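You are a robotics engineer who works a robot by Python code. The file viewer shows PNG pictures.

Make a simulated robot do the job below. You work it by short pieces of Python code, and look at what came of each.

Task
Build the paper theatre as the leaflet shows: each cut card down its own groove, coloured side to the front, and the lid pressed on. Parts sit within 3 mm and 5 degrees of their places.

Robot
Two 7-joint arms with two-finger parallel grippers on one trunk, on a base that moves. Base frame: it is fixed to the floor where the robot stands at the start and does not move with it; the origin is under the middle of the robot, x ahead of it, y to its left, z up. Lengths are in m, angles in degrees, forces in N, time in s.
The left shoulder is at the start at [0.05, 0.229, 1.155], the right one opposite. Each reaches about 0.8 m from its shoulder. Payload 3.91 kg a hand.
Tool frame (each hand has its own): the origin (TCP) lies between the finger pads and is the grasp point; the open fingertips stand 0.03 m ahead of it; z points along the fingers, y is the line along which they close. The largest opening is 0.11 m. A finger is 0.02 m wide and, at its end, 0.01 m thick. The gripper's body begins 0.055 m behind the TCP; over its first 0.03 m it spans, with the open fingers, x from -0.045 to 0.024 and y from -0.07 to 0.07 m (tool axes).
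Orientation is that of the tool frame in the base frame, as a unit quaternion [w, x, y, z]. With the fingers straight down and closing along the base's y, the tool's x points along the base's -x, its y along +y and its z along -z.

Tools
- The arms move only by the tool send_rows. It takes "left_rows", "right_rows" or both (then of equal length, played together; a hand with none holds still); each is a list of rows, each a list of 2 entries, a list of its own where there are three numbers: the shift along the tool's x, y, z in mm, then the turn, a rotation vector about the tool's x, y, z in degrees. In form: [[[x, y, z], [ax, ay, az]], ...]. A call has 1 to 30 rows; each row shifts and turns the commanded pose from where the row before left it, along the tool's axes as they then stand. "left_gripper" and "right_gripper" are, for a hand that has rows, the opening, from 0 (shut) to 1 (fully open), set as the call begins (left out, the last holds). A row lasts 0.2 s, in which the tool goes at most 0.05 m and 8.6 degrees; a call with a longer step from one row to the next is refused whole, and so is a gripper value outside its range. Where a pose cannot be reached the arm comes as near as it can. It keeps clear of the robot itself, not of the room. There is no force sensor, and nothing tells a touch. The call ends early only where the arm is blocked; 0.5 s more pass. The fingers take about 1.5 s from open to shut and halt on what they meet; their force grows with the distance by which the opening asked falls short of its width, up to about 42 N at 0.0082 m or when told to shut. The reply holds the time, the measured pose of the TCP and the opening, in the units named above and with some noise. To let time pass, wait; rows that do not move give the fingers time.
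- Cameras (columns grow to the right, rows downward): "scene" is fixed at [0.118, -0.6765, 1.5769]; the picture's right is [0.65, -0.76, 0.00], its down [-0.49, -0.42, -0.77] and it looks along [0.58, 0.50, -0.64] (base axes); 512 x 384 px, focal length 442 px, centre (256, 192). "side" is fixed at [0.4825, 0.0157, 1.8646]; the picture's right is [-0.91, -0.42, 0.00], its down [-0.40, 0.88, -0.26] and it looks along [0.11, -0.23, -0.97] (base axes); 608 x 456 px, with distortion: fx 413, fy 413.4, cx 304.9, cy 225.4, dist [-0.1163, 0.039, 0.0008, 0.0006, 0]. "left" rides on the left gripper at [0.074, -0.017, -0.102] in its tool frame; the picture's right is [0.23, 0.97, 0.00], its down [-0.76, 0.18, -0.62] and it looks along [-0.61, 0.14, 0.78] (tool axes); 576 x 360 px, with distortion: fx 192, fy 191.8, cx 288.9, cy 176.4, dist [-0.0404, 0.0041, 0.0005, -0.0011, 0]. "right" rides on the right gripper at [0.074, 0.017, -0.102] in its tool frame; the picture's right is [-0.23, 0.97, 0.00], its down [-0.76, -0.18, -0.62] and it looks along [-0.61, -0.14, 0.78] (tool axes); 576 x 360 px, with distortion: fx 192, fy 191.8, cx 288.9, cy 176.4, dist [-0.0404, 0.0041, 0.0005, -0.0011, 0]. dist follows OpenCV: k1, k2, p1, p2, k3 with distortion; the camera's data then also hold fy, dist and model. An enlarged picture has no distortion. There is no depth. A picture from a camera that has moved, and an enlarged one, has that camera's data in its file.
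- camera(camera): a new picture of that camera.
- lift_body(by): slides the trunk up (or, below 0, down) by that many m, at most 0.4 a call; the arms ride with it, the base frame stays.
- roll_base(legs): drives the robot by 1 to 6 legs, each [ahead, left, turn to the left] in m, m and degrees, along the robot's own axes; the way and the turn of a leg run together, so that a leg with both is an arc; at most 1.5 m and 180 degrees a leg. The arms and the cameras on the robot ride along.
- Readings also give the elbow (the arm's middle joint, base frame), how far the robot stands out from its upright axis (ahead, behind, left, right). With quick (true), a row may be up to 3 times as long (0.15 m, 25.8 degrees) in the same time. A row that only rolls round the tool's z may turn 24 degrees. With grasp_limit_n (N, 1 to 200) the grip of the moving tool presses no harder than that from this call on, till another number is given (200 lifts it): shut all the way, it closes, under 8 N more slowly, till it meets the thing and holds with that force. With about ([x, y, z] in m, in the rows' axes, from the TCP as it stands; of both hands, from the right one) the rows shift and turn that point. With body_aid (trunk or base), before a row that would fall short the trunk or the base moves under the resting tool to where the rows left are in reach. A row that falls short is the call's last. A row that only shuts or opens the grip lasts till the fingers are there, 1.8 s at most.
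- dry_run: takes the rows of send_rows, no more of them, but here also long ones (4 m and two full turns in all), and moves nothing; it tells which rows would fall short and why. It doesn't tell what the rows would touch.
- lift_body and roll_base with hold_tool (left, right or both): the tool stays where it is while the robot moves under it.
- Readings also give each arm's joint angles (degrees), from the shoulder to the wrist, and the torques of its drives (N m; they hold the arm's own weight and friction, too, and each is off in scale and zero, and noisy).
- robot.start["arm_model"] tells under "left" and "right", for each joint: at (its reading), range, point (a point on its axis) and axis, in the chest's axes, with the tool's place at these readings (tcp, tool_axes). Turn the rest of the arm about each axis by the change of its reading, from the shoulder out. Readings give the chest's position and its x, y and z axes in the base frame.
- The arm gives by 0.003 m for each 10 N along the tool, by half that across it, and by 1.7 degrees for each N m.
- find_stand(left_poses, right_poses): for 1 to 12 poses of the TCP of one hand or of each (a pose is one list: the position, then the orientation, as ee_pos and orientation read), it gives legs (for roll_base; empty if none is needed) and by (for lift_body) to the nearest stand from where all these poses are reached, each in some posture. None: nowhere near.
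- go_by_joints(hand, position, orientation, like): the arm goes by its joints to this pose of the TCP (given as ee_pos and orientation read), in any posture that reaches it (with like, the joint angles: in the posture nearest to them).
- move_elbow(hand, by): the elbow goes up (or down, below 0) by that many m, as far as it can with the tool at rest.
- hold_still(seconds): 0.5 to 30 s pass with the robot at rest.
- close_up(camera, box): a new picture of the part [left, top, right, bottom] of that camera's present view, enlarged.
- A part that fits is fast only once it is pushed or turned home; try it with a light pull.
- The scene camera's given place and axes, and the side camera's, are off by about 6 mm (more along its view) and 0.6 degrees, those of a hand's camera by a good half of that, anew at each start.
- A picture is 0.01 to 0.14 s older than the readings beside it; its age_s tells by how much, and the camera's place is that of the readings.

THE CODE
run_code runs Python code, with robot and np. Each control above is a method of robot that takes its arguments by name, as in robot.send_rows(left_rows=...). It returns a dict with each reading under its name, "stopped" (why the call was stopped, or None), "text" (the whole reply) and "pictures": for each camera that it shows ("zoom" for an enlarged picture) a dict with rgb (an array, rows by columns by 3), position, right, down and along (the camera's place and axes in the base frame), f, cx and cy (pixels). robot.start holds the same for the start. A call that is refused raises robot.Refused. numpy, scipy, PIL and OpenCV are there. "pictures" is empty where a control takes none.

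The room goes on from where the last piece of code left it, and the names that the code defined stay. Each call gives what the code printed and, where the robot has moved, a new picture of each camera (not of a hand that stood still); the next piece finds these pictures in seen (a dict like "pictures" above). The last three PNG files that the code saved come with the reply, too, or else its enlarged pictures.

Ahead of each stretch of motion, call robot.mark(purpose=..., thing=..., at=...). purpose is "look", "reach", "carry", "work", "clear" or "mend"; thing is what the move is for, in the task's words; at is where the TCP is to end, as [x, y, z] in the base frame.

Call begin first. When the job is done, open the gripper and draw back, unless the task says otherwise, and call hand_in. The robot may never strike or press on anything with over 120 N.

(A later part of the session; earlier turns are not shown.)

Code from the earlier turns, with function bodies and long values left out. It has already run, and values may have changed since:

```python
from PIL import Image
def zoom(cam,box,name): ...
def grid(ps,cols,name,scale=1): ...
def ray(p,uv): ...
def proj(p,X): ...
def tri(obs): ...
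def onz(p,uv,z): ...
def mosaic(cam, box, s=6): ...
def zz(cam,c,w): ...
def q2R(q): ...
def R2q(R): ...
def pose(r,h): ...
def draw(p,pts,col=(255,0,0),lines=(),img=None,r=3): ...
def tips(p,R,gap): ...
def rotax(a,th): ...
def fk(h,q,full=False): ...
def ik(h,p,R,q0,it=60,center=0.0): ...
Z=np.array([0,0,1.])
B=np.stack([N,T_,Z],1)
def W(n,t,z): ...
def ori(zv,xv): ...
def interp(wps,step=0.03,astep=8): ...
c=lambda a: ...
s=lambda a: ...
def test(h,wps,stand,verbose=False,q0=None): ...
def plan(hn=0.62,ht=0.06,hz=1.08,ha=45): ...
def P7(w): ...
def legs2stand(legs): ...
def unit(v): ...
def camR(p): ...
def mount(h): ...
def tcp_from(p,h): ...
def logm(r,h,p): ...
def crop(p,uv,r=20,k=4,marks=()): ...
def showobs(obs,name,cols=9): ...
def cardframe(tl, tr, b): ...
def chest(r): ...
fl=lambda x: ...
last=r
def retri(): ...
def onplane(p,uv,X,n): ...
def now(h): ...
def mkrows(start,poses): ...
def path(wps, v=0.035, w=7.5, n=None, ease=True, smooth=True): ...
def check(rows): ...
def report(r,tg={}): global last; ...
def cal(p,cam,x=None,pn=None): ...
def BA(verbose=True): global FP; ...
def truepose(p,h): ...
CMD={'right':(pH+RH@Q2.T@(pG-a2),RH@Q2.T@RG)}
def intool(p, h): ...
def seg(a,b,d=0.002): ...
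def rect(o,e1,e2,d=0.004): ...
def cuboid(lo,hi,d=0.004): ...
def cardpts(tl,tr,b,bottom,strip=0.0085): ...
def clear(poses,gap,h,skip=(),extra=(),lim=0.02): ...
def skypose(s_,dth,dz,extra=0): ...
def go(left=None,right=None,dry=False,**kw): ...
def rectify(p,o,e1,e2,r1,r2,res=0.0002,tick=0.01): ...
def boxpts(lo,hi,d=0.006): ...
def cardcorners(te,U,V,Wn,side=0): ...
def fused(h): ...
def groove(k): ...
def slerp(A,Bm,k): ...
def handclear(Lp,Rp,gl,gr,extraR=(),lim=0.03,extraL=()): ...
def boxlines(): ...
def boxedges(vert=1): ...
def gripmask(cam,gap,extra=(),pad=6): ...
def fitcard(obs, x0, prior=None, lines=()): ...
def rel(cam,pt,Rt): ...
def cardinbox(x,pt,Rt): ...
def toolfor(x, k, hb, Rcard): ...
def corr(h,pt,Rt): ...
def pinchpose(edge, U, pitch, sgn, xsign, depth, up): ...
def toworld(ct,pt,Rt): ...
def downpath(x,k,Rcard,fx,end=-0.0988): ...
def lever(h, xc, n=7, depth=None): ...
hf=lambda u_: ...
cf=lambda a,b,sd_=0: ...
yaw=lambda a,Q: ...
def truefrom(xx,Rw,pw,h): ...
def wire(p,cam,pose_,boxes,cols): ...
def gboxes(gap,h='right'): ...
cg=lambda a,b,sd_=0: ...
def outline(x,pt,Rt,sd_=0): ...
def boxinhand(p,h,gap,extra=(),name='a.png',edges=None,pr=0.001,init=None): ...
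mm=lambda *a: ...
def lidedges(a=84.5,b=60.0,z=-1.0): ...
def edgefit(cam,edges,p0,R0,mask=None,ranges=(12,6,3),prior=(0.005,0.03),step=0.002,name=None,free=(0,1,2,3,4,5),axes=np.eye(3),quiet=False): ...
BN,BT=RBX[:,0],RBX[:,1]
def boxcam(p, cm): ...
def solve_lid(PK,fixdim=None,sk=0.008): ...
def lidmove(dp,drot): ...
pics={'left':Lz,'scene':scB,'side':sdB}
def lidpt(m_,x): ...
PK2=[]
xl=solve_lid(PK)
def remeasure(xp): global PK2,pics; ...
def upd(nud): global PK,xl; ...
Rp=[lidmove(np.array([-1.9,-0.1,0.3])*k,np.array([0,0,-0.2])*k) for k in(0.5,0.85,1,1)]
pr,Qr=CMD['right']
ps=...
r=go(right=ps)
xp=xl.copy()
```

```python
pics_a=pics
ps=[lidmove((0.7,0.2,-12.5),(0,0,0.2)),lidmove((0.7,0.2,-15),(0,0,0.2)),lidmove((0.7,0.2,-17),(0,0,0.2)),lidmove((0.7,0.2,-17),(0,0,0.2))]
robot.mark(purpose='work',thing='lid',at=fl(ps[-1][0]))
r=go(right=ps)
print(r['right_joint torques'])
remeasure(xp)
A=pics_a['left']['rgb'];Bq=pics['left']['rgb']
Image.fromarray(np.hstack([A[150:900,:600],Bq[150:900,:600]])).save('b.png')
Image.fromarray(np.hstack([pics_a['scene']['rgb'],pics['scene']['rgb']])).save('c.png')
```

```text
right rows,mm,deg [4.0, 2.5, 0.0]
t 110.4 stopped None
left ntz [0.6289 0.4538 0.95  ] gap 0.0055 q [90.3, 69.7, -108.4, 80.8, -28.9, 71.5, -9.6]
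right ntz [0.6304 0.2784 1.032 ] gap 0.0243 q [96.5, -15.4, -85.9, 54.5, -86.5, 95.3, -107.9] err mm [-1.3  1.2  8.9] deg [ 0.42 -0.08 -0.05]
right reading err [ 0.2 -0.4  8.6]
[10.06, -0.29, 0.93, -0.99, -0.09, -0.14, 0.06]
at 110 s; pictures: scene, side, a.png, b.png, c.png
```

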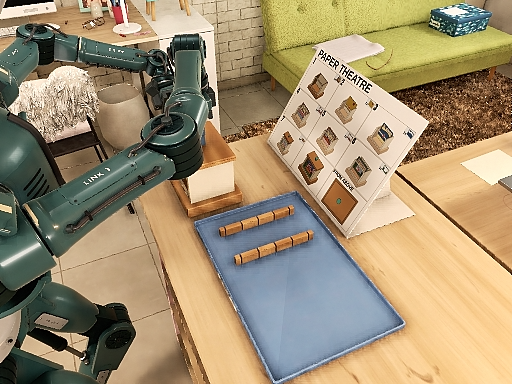

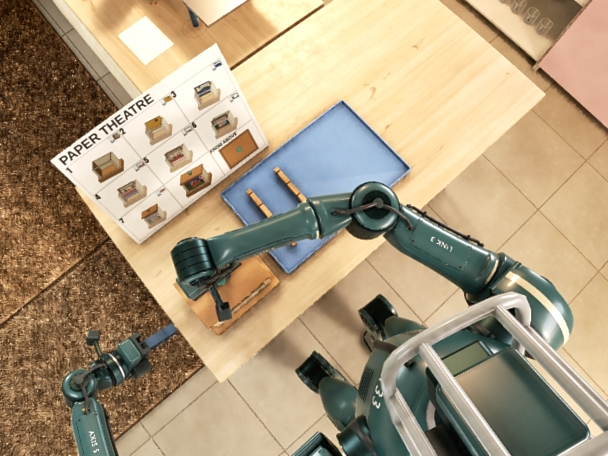

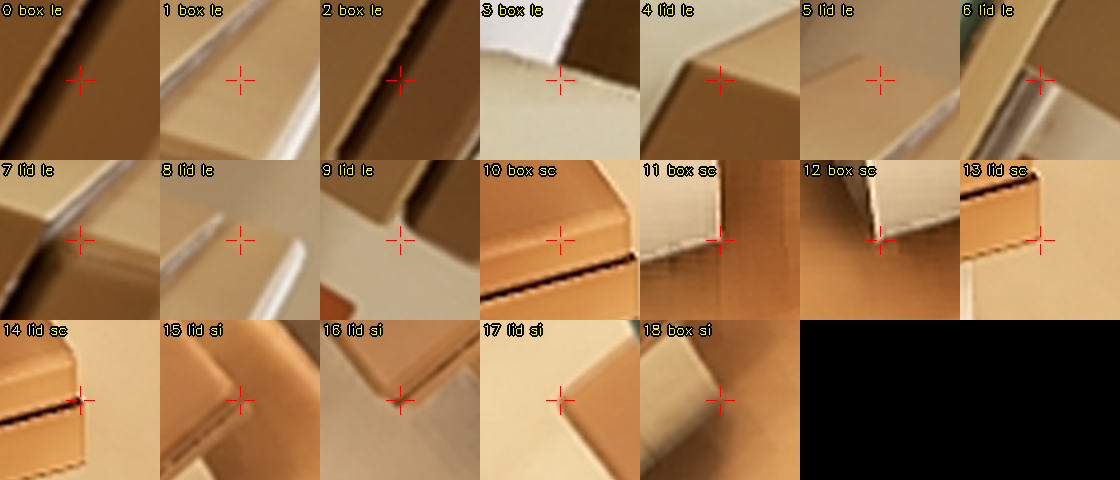

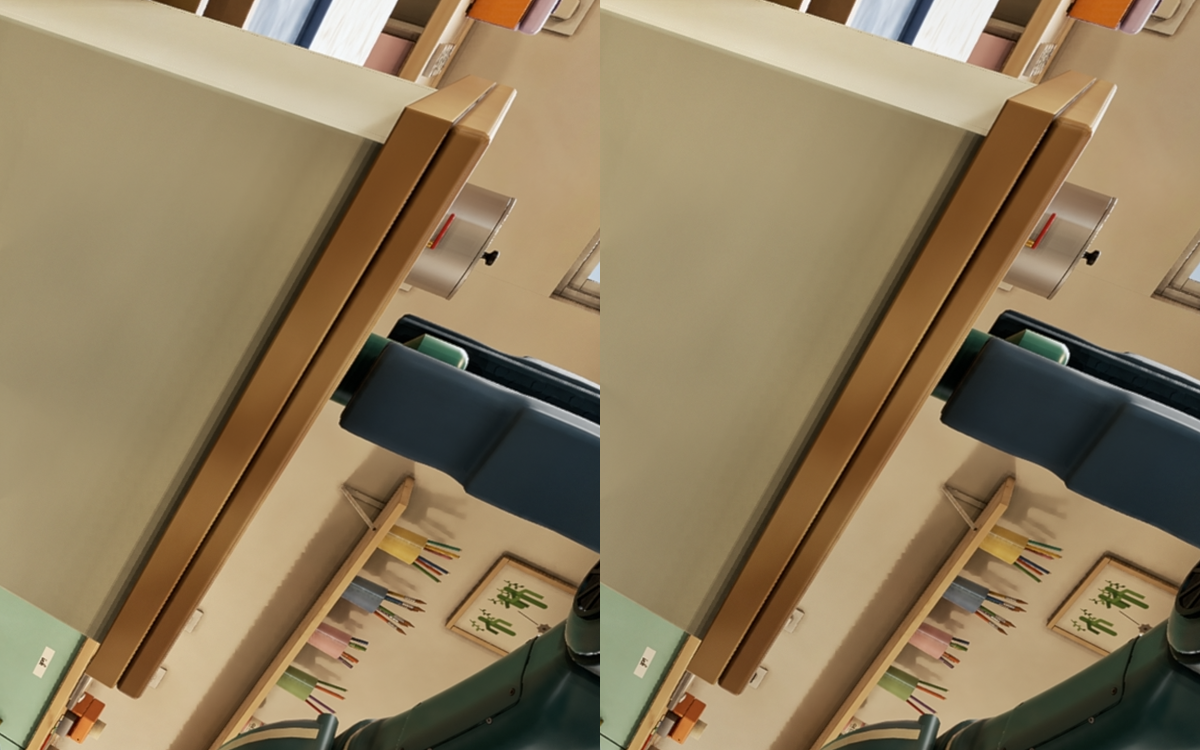

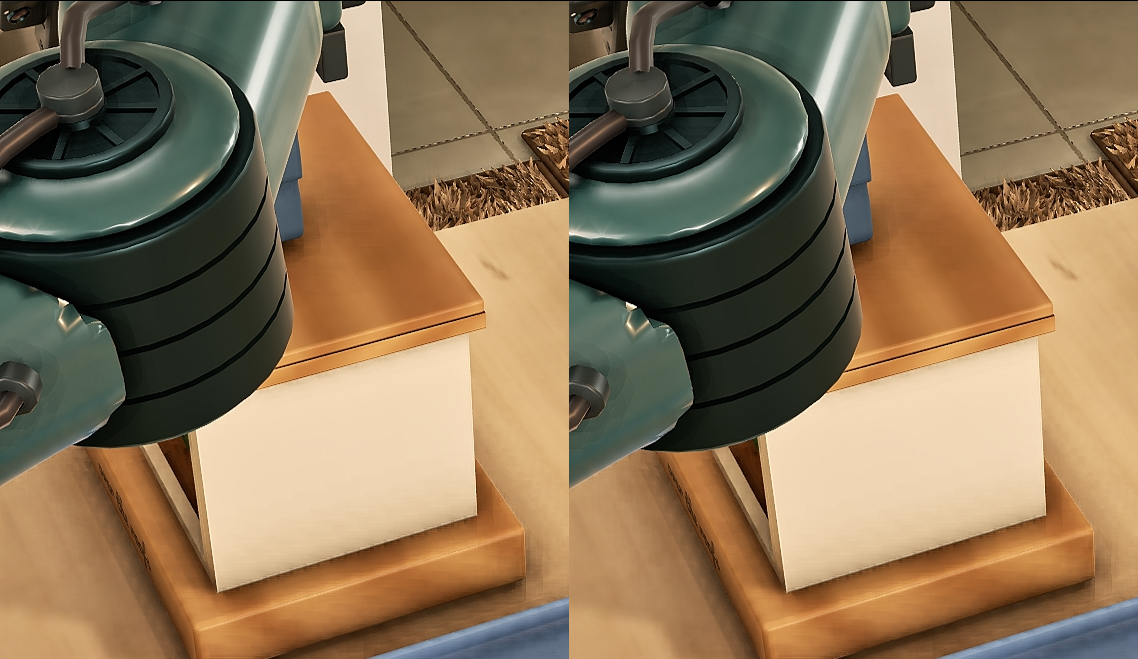

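```python
pics_b=pics
ps=[lidmove((0.7,0.2,-13),(0,0,0.2)),lidmove((0.7,0.2,-9),(0,0,0.2)),lidmove((0.7,0.2,-7),(0,0,0.2)),lidmove((0.7,0.2,-5.8),(0,0,0.2))]
robot.mark(purpose='work',thing='lid',at=fl(ps[-1][0]))
r=go(right=ps)
print(r['right_joint torques'])
remeasure(xp)
A=pics_b['left']['rgb'];Bq=pics['left']['rgb']
Image.fromarray(np.hstack([A[150:900,:600],Bq[150:900,:600]])).save('b.png')
Image.fromarray(np.hstack([pics_b['scene']['rgb'],pics['scene']['rgb']])).save('c.png')
```

```text
right rows,mm,deg [4.0, 4.0, 0.0]
t 111.5 stopped None
left ntz [0.6303 0.454  0.9508] gap 0.0055 q [90.4, 69.8, -108.3, 80.8, -28.9, 71.7, -9.4]
right ntz [0.6307 0.2785 1.0319] gap 0.0243 q [96.7, -15.3, -85.9, 54.9, -86.3, 95.4, -107.6] err mm [-1.   1.3 -2.4] deg [ 0.42  0.01 -0.02]
right reading err [ 0.3 -0.4 -2.6]
[22.99, 1.45, 6.25, -1.03, 0.03, -0.05, 0.06]
at 112 s; pictures: scene, side, a.png, b.png, c.png
```

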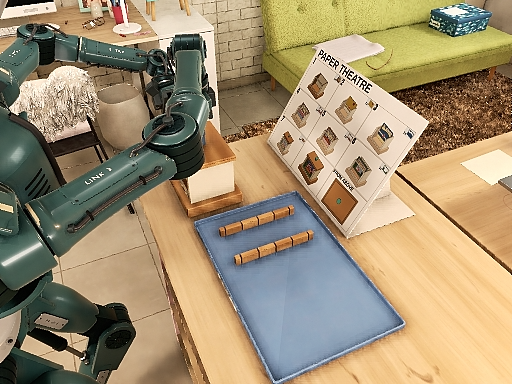

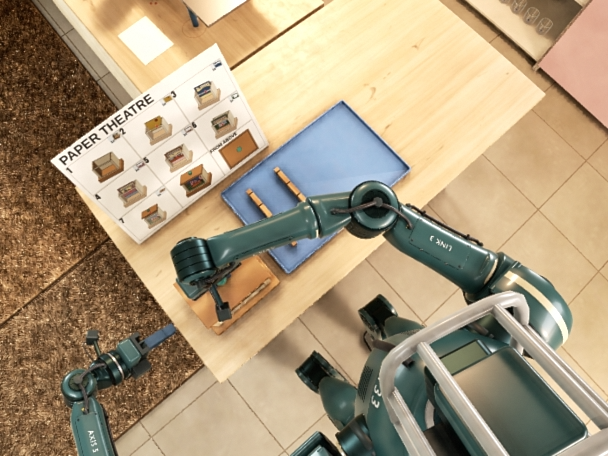

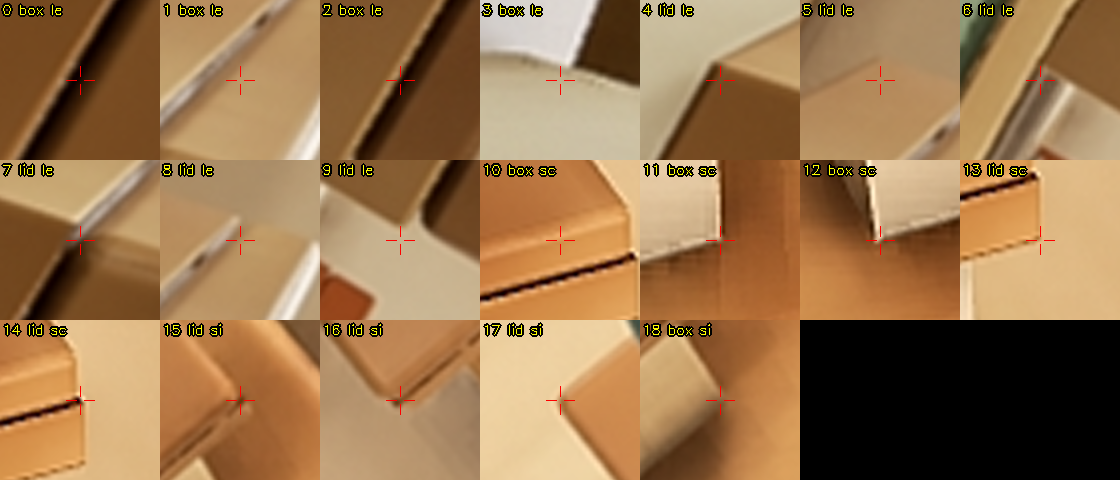

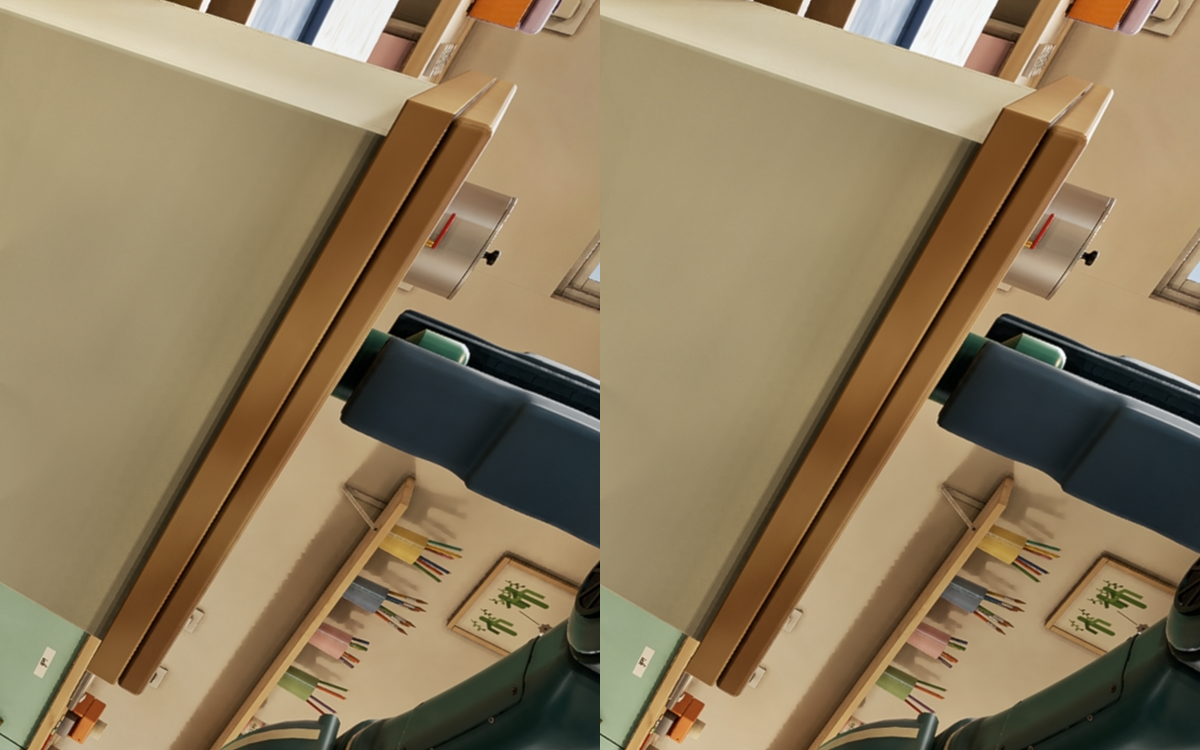

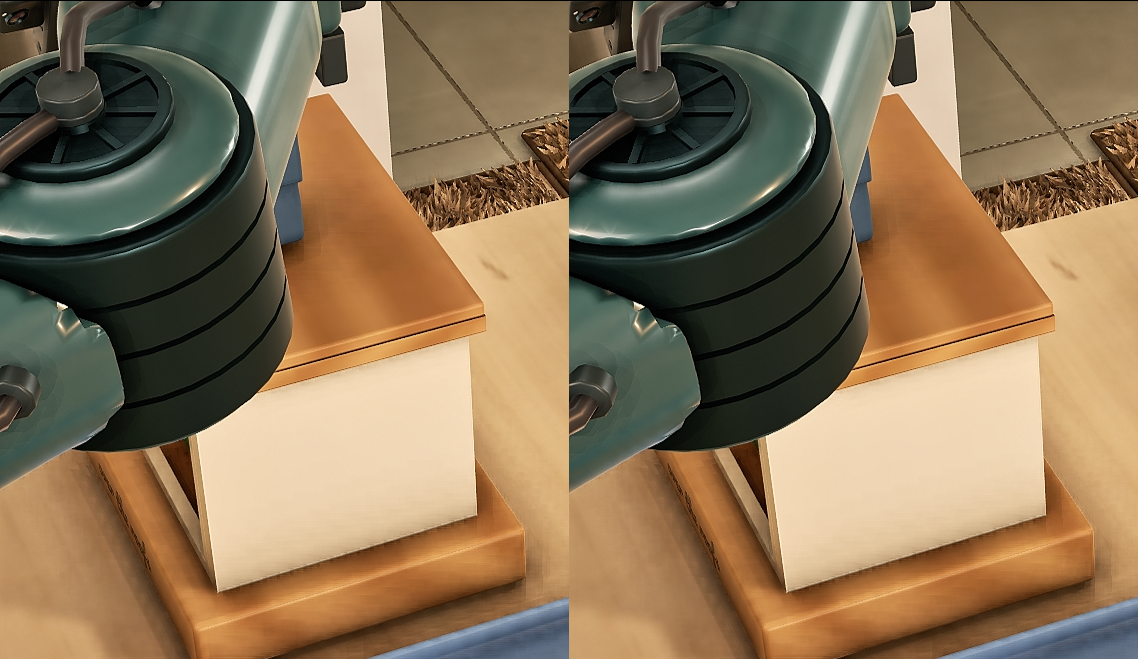

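```python
p0,Q0=CMD['right'];pl,Ql=CMD['left']
wr=[(p0,Q0),(p0+Z*0.045,Q0),(p0+Z*0.085-BN*0.05-BT*0.01,Q0),(p0+Z*0.095-BN*0.14-BT*0.04,Q0)]
PR=path(wr,n=10)
PL=path([(pl,Ql),(pl-Ql[:,2]*0.08,Ql)],n=10)
print([ (B.T@p[0]).round(3).tolist() for p in PR]); print(B.T@PL[-1][0])
go(left=PL,right=PR,dry=True)
```

```text
[[0.632, 0.277, 1.049], [0.632, 0.277, 1.073], [0.626, 0.276, 1.092], [0.606, 0.272, 1.109], [0.582, 0.267, 1.119], [0.562, 0.261, 1.123], [0.54, 0.254, 1.127], [0.516, 0.246, 1.129], [0.499, 0.239, 1.129], [0.492, 0.236, 1.129]]
[0.63   0.5205 0.9959]
left rows,mm,deg [10.0, 9.4, 0.0]
right rows,mm,deg [10.0, 27.0, 0.0]
every row is in reach
at 112 s; pictures: scene, side
```

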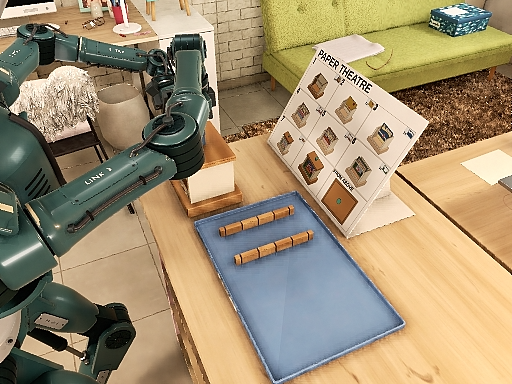

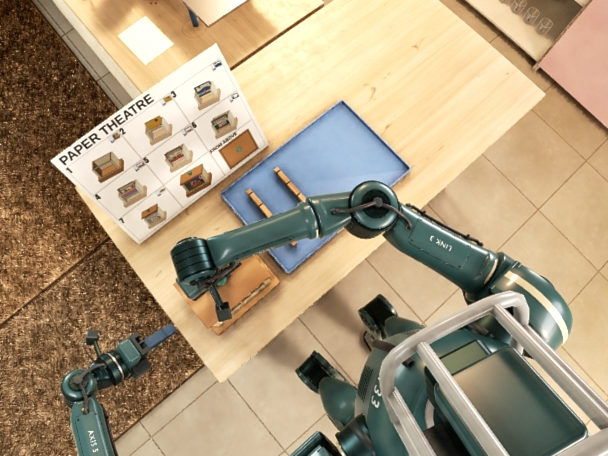

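```python
robot.mark(purpose='clear',thing='lid',at=fl(PR[-1][0]))
pn=lidmove((0.7,0.2,-8),(0,0,0.2))
r=go(right=[pn,pn,pn],right_gripper=0.5)
if r['right_finger_gap']>0.035 and not r['stopped']:
    r=go(left=PL,right=PR,left_gripper=0.5,right_gripper=0.7)
Image.fromarray(mosaic('scene',(150,95,260,225),6)['rgb']).save('a.png')
Image.fromarray(mosaic('side',(160,225,300,350),6)['rgb']).save('b.png')
```

```text
right rows,mm,deg [3.0, 2.2, 0.0]
t 113.0 stopped None
left ntz [0.63   0.4539 0.9507] gap 0.0055 q [90.4, 69.8, -108.3, 80.8, -28.9, 71.6, -9.5]
right ntz [0.6286 0.2781 1.0313] gap 0.0558 q [96.7, -15.7, -85.9, 54.5, -86.2, 95.9, -107.6] err mm [-3.1  0.8 -0.8] deg [-0.13  0.27 -0.06]
right reading err [-2.5  1.3 -1.3]
left rows,mm,deg [10.0, 9.4, 0.0]
right rows,mm,deg [10.0, 27.0, 0.0]
t 115.4 stopped None
left ntz [0.6308 0.5214 0.9959] gap 0.0548 q [94.1, 71.5, -105.5, 70.2, -29.7, 85.7, -10.1] err mm [0.8 0.9 0. ] deg [ 0.12 -0.33 -0.1 ]
right ntz [0.4887 0.2362 1.1296] gap 0.0774 q [109.1, -4.3, -78.1, 89.6, -71.0, 100.2, -80.6] err mm [-3.3 -0.1  0.3] deg [ 0.1  -0.03 -0.05]
left reading err [-0.4  1.   1.6]
right reading err [-1.1  0.8 -0.9]
at 115 s; pictures: scene, right, left, side, a.png, b.png
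```

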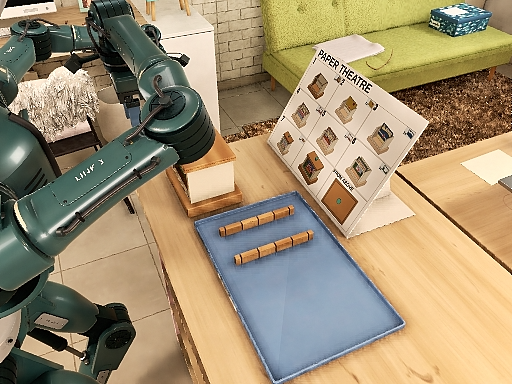

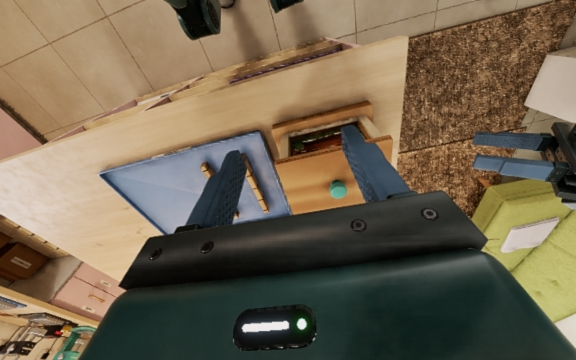

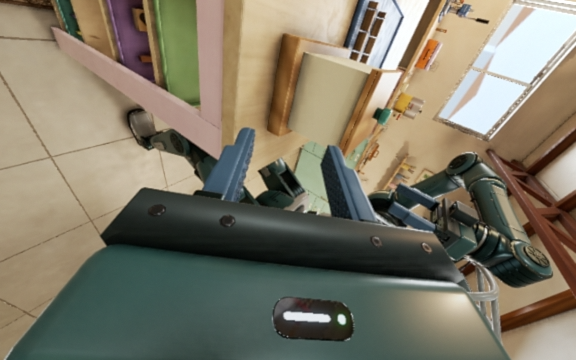

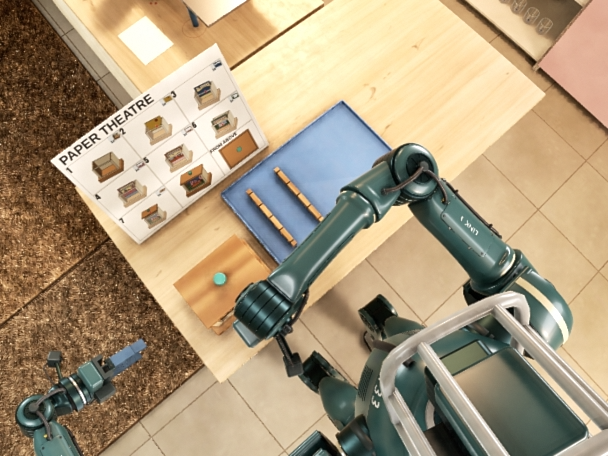

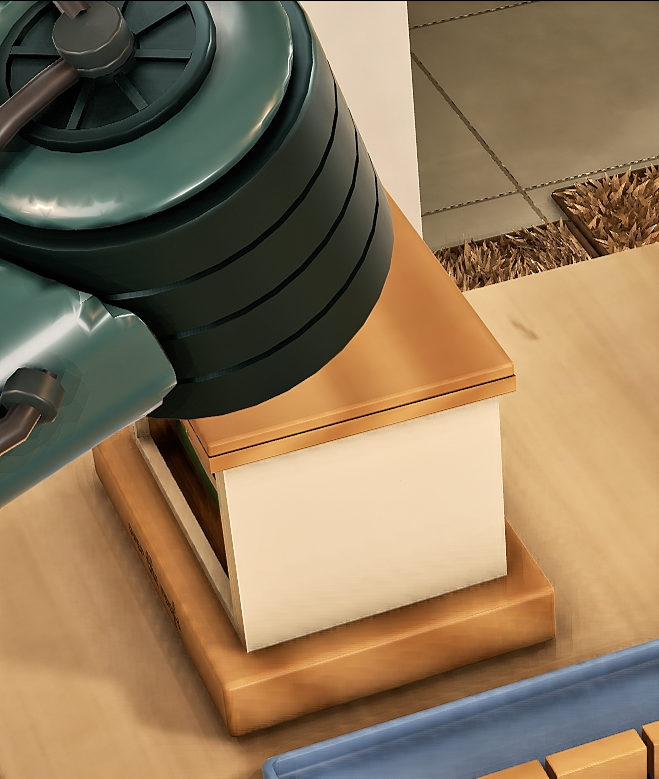

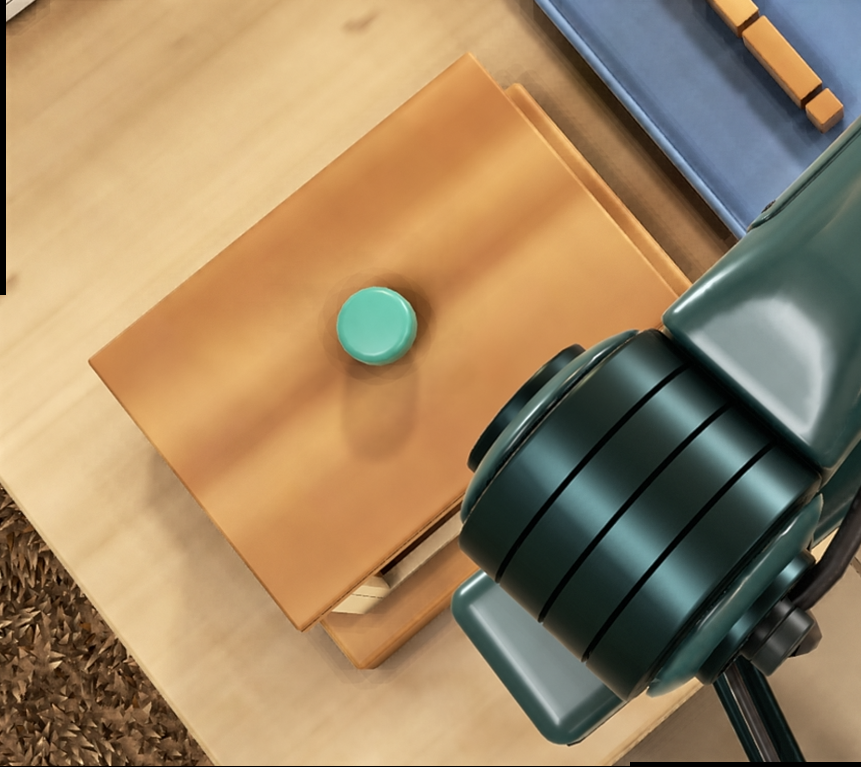

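```python
a=mosaic('right',(260,85,410,215),6)['rgb']
a=(255*(a/255.)**0.7).astype(np.uint8)
Image.fromarray(a[::-1,::-1]).save('a.png')
Image.fromarray(mosaic('left',(260,25,415,160),6)['rgb']).save('b.png')
ps_={'scene':mosaic('scene',(155,105,250,215),6),'side':mosaic('side',(165,225,290,345),6)}
showobs([[ps_[cm],cm,k,uv,1] for k,p,cm,m_,uv in PK2 if cm!='left'],'c.png',5)
```

```text
at 115 s; pictures: a.png, b.png, c.png
```

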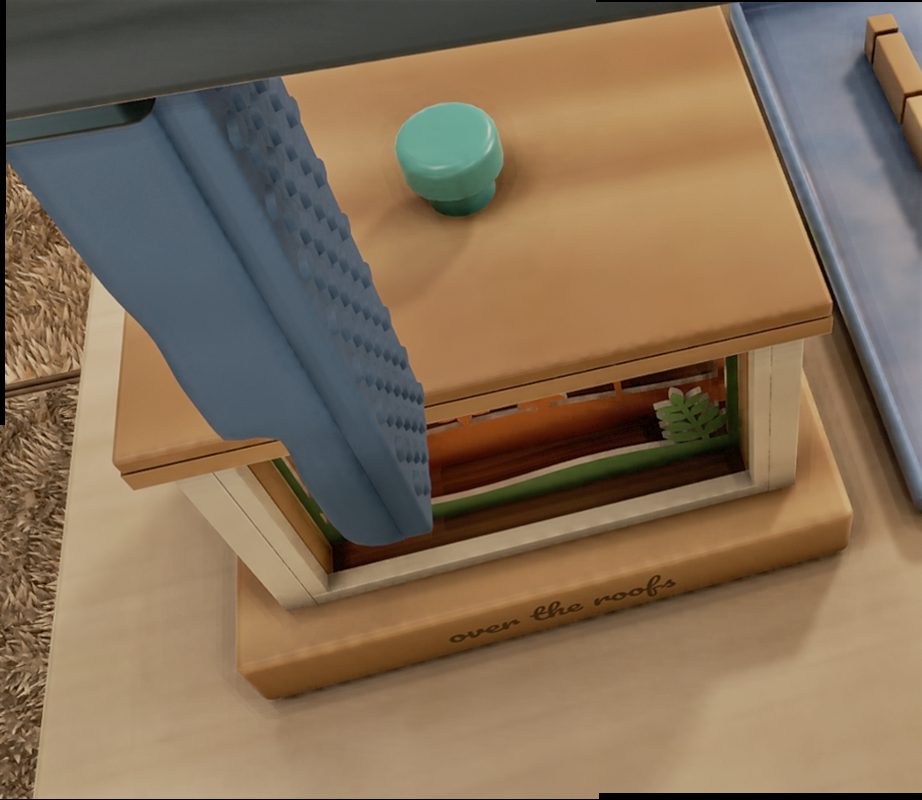

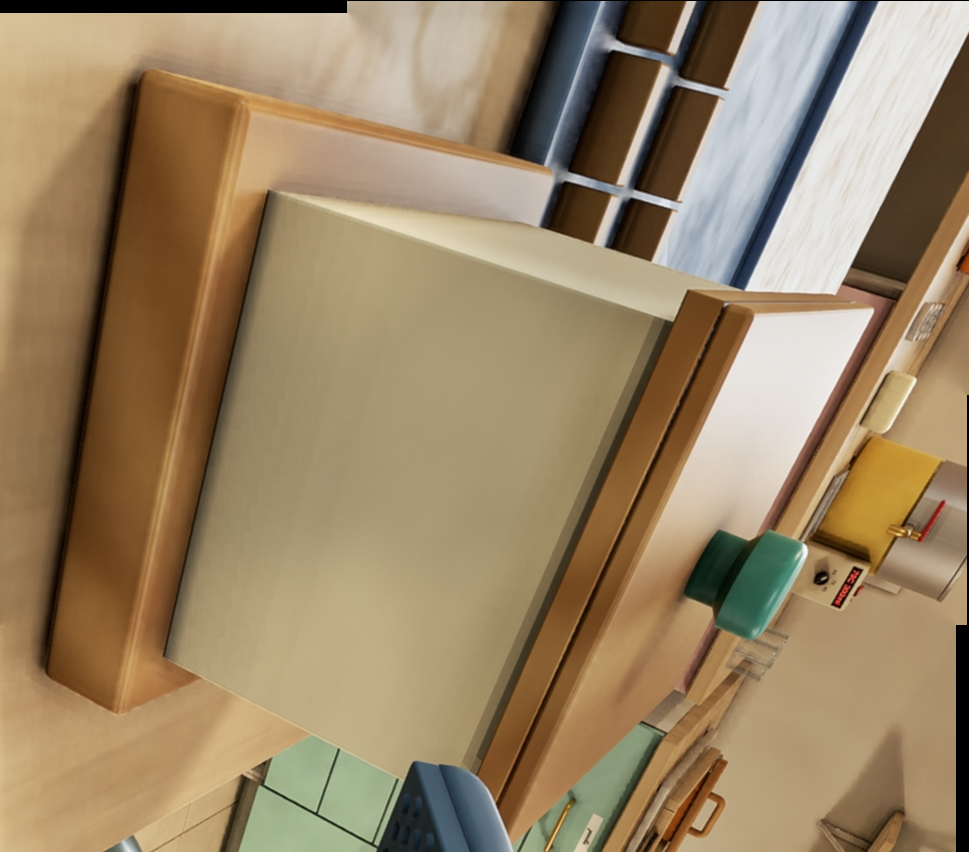

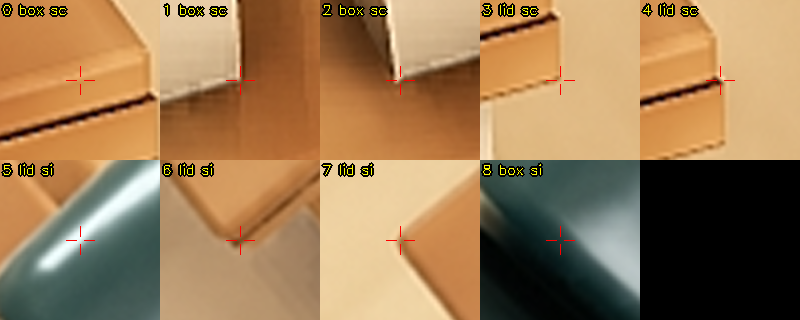

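```python
Image.fromarray(mosaic('side',(50,40,275,245),5)['rgb']).save('a.png')
Image.fromarray(mosaic('scene',(262,60,432,240),6)['rgb']).save('b.png')
```

```text
at 115 s; pictures: a.png, b.png
```

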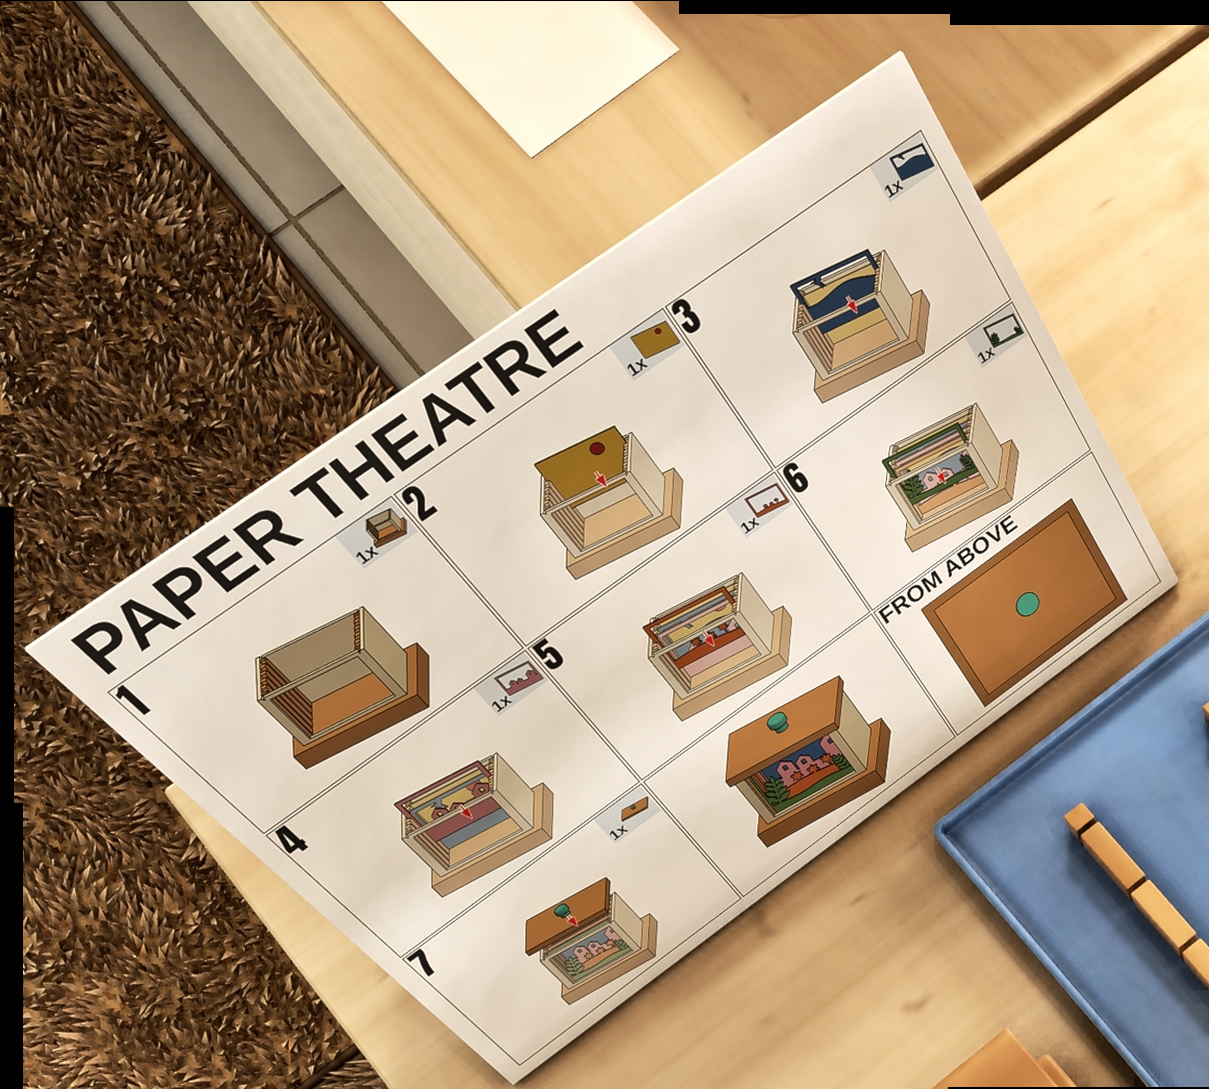

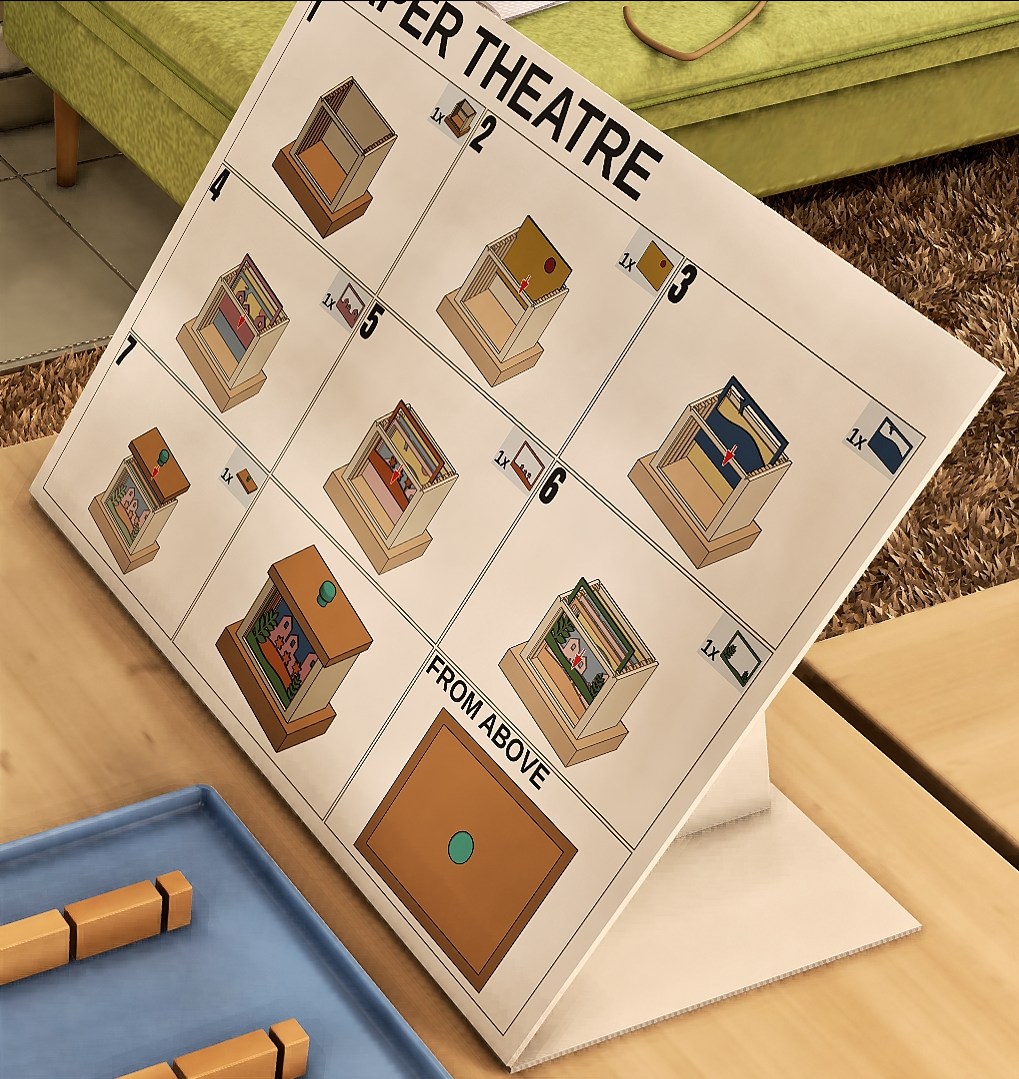

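Request:
hand_in()

```text
Handed in.
```

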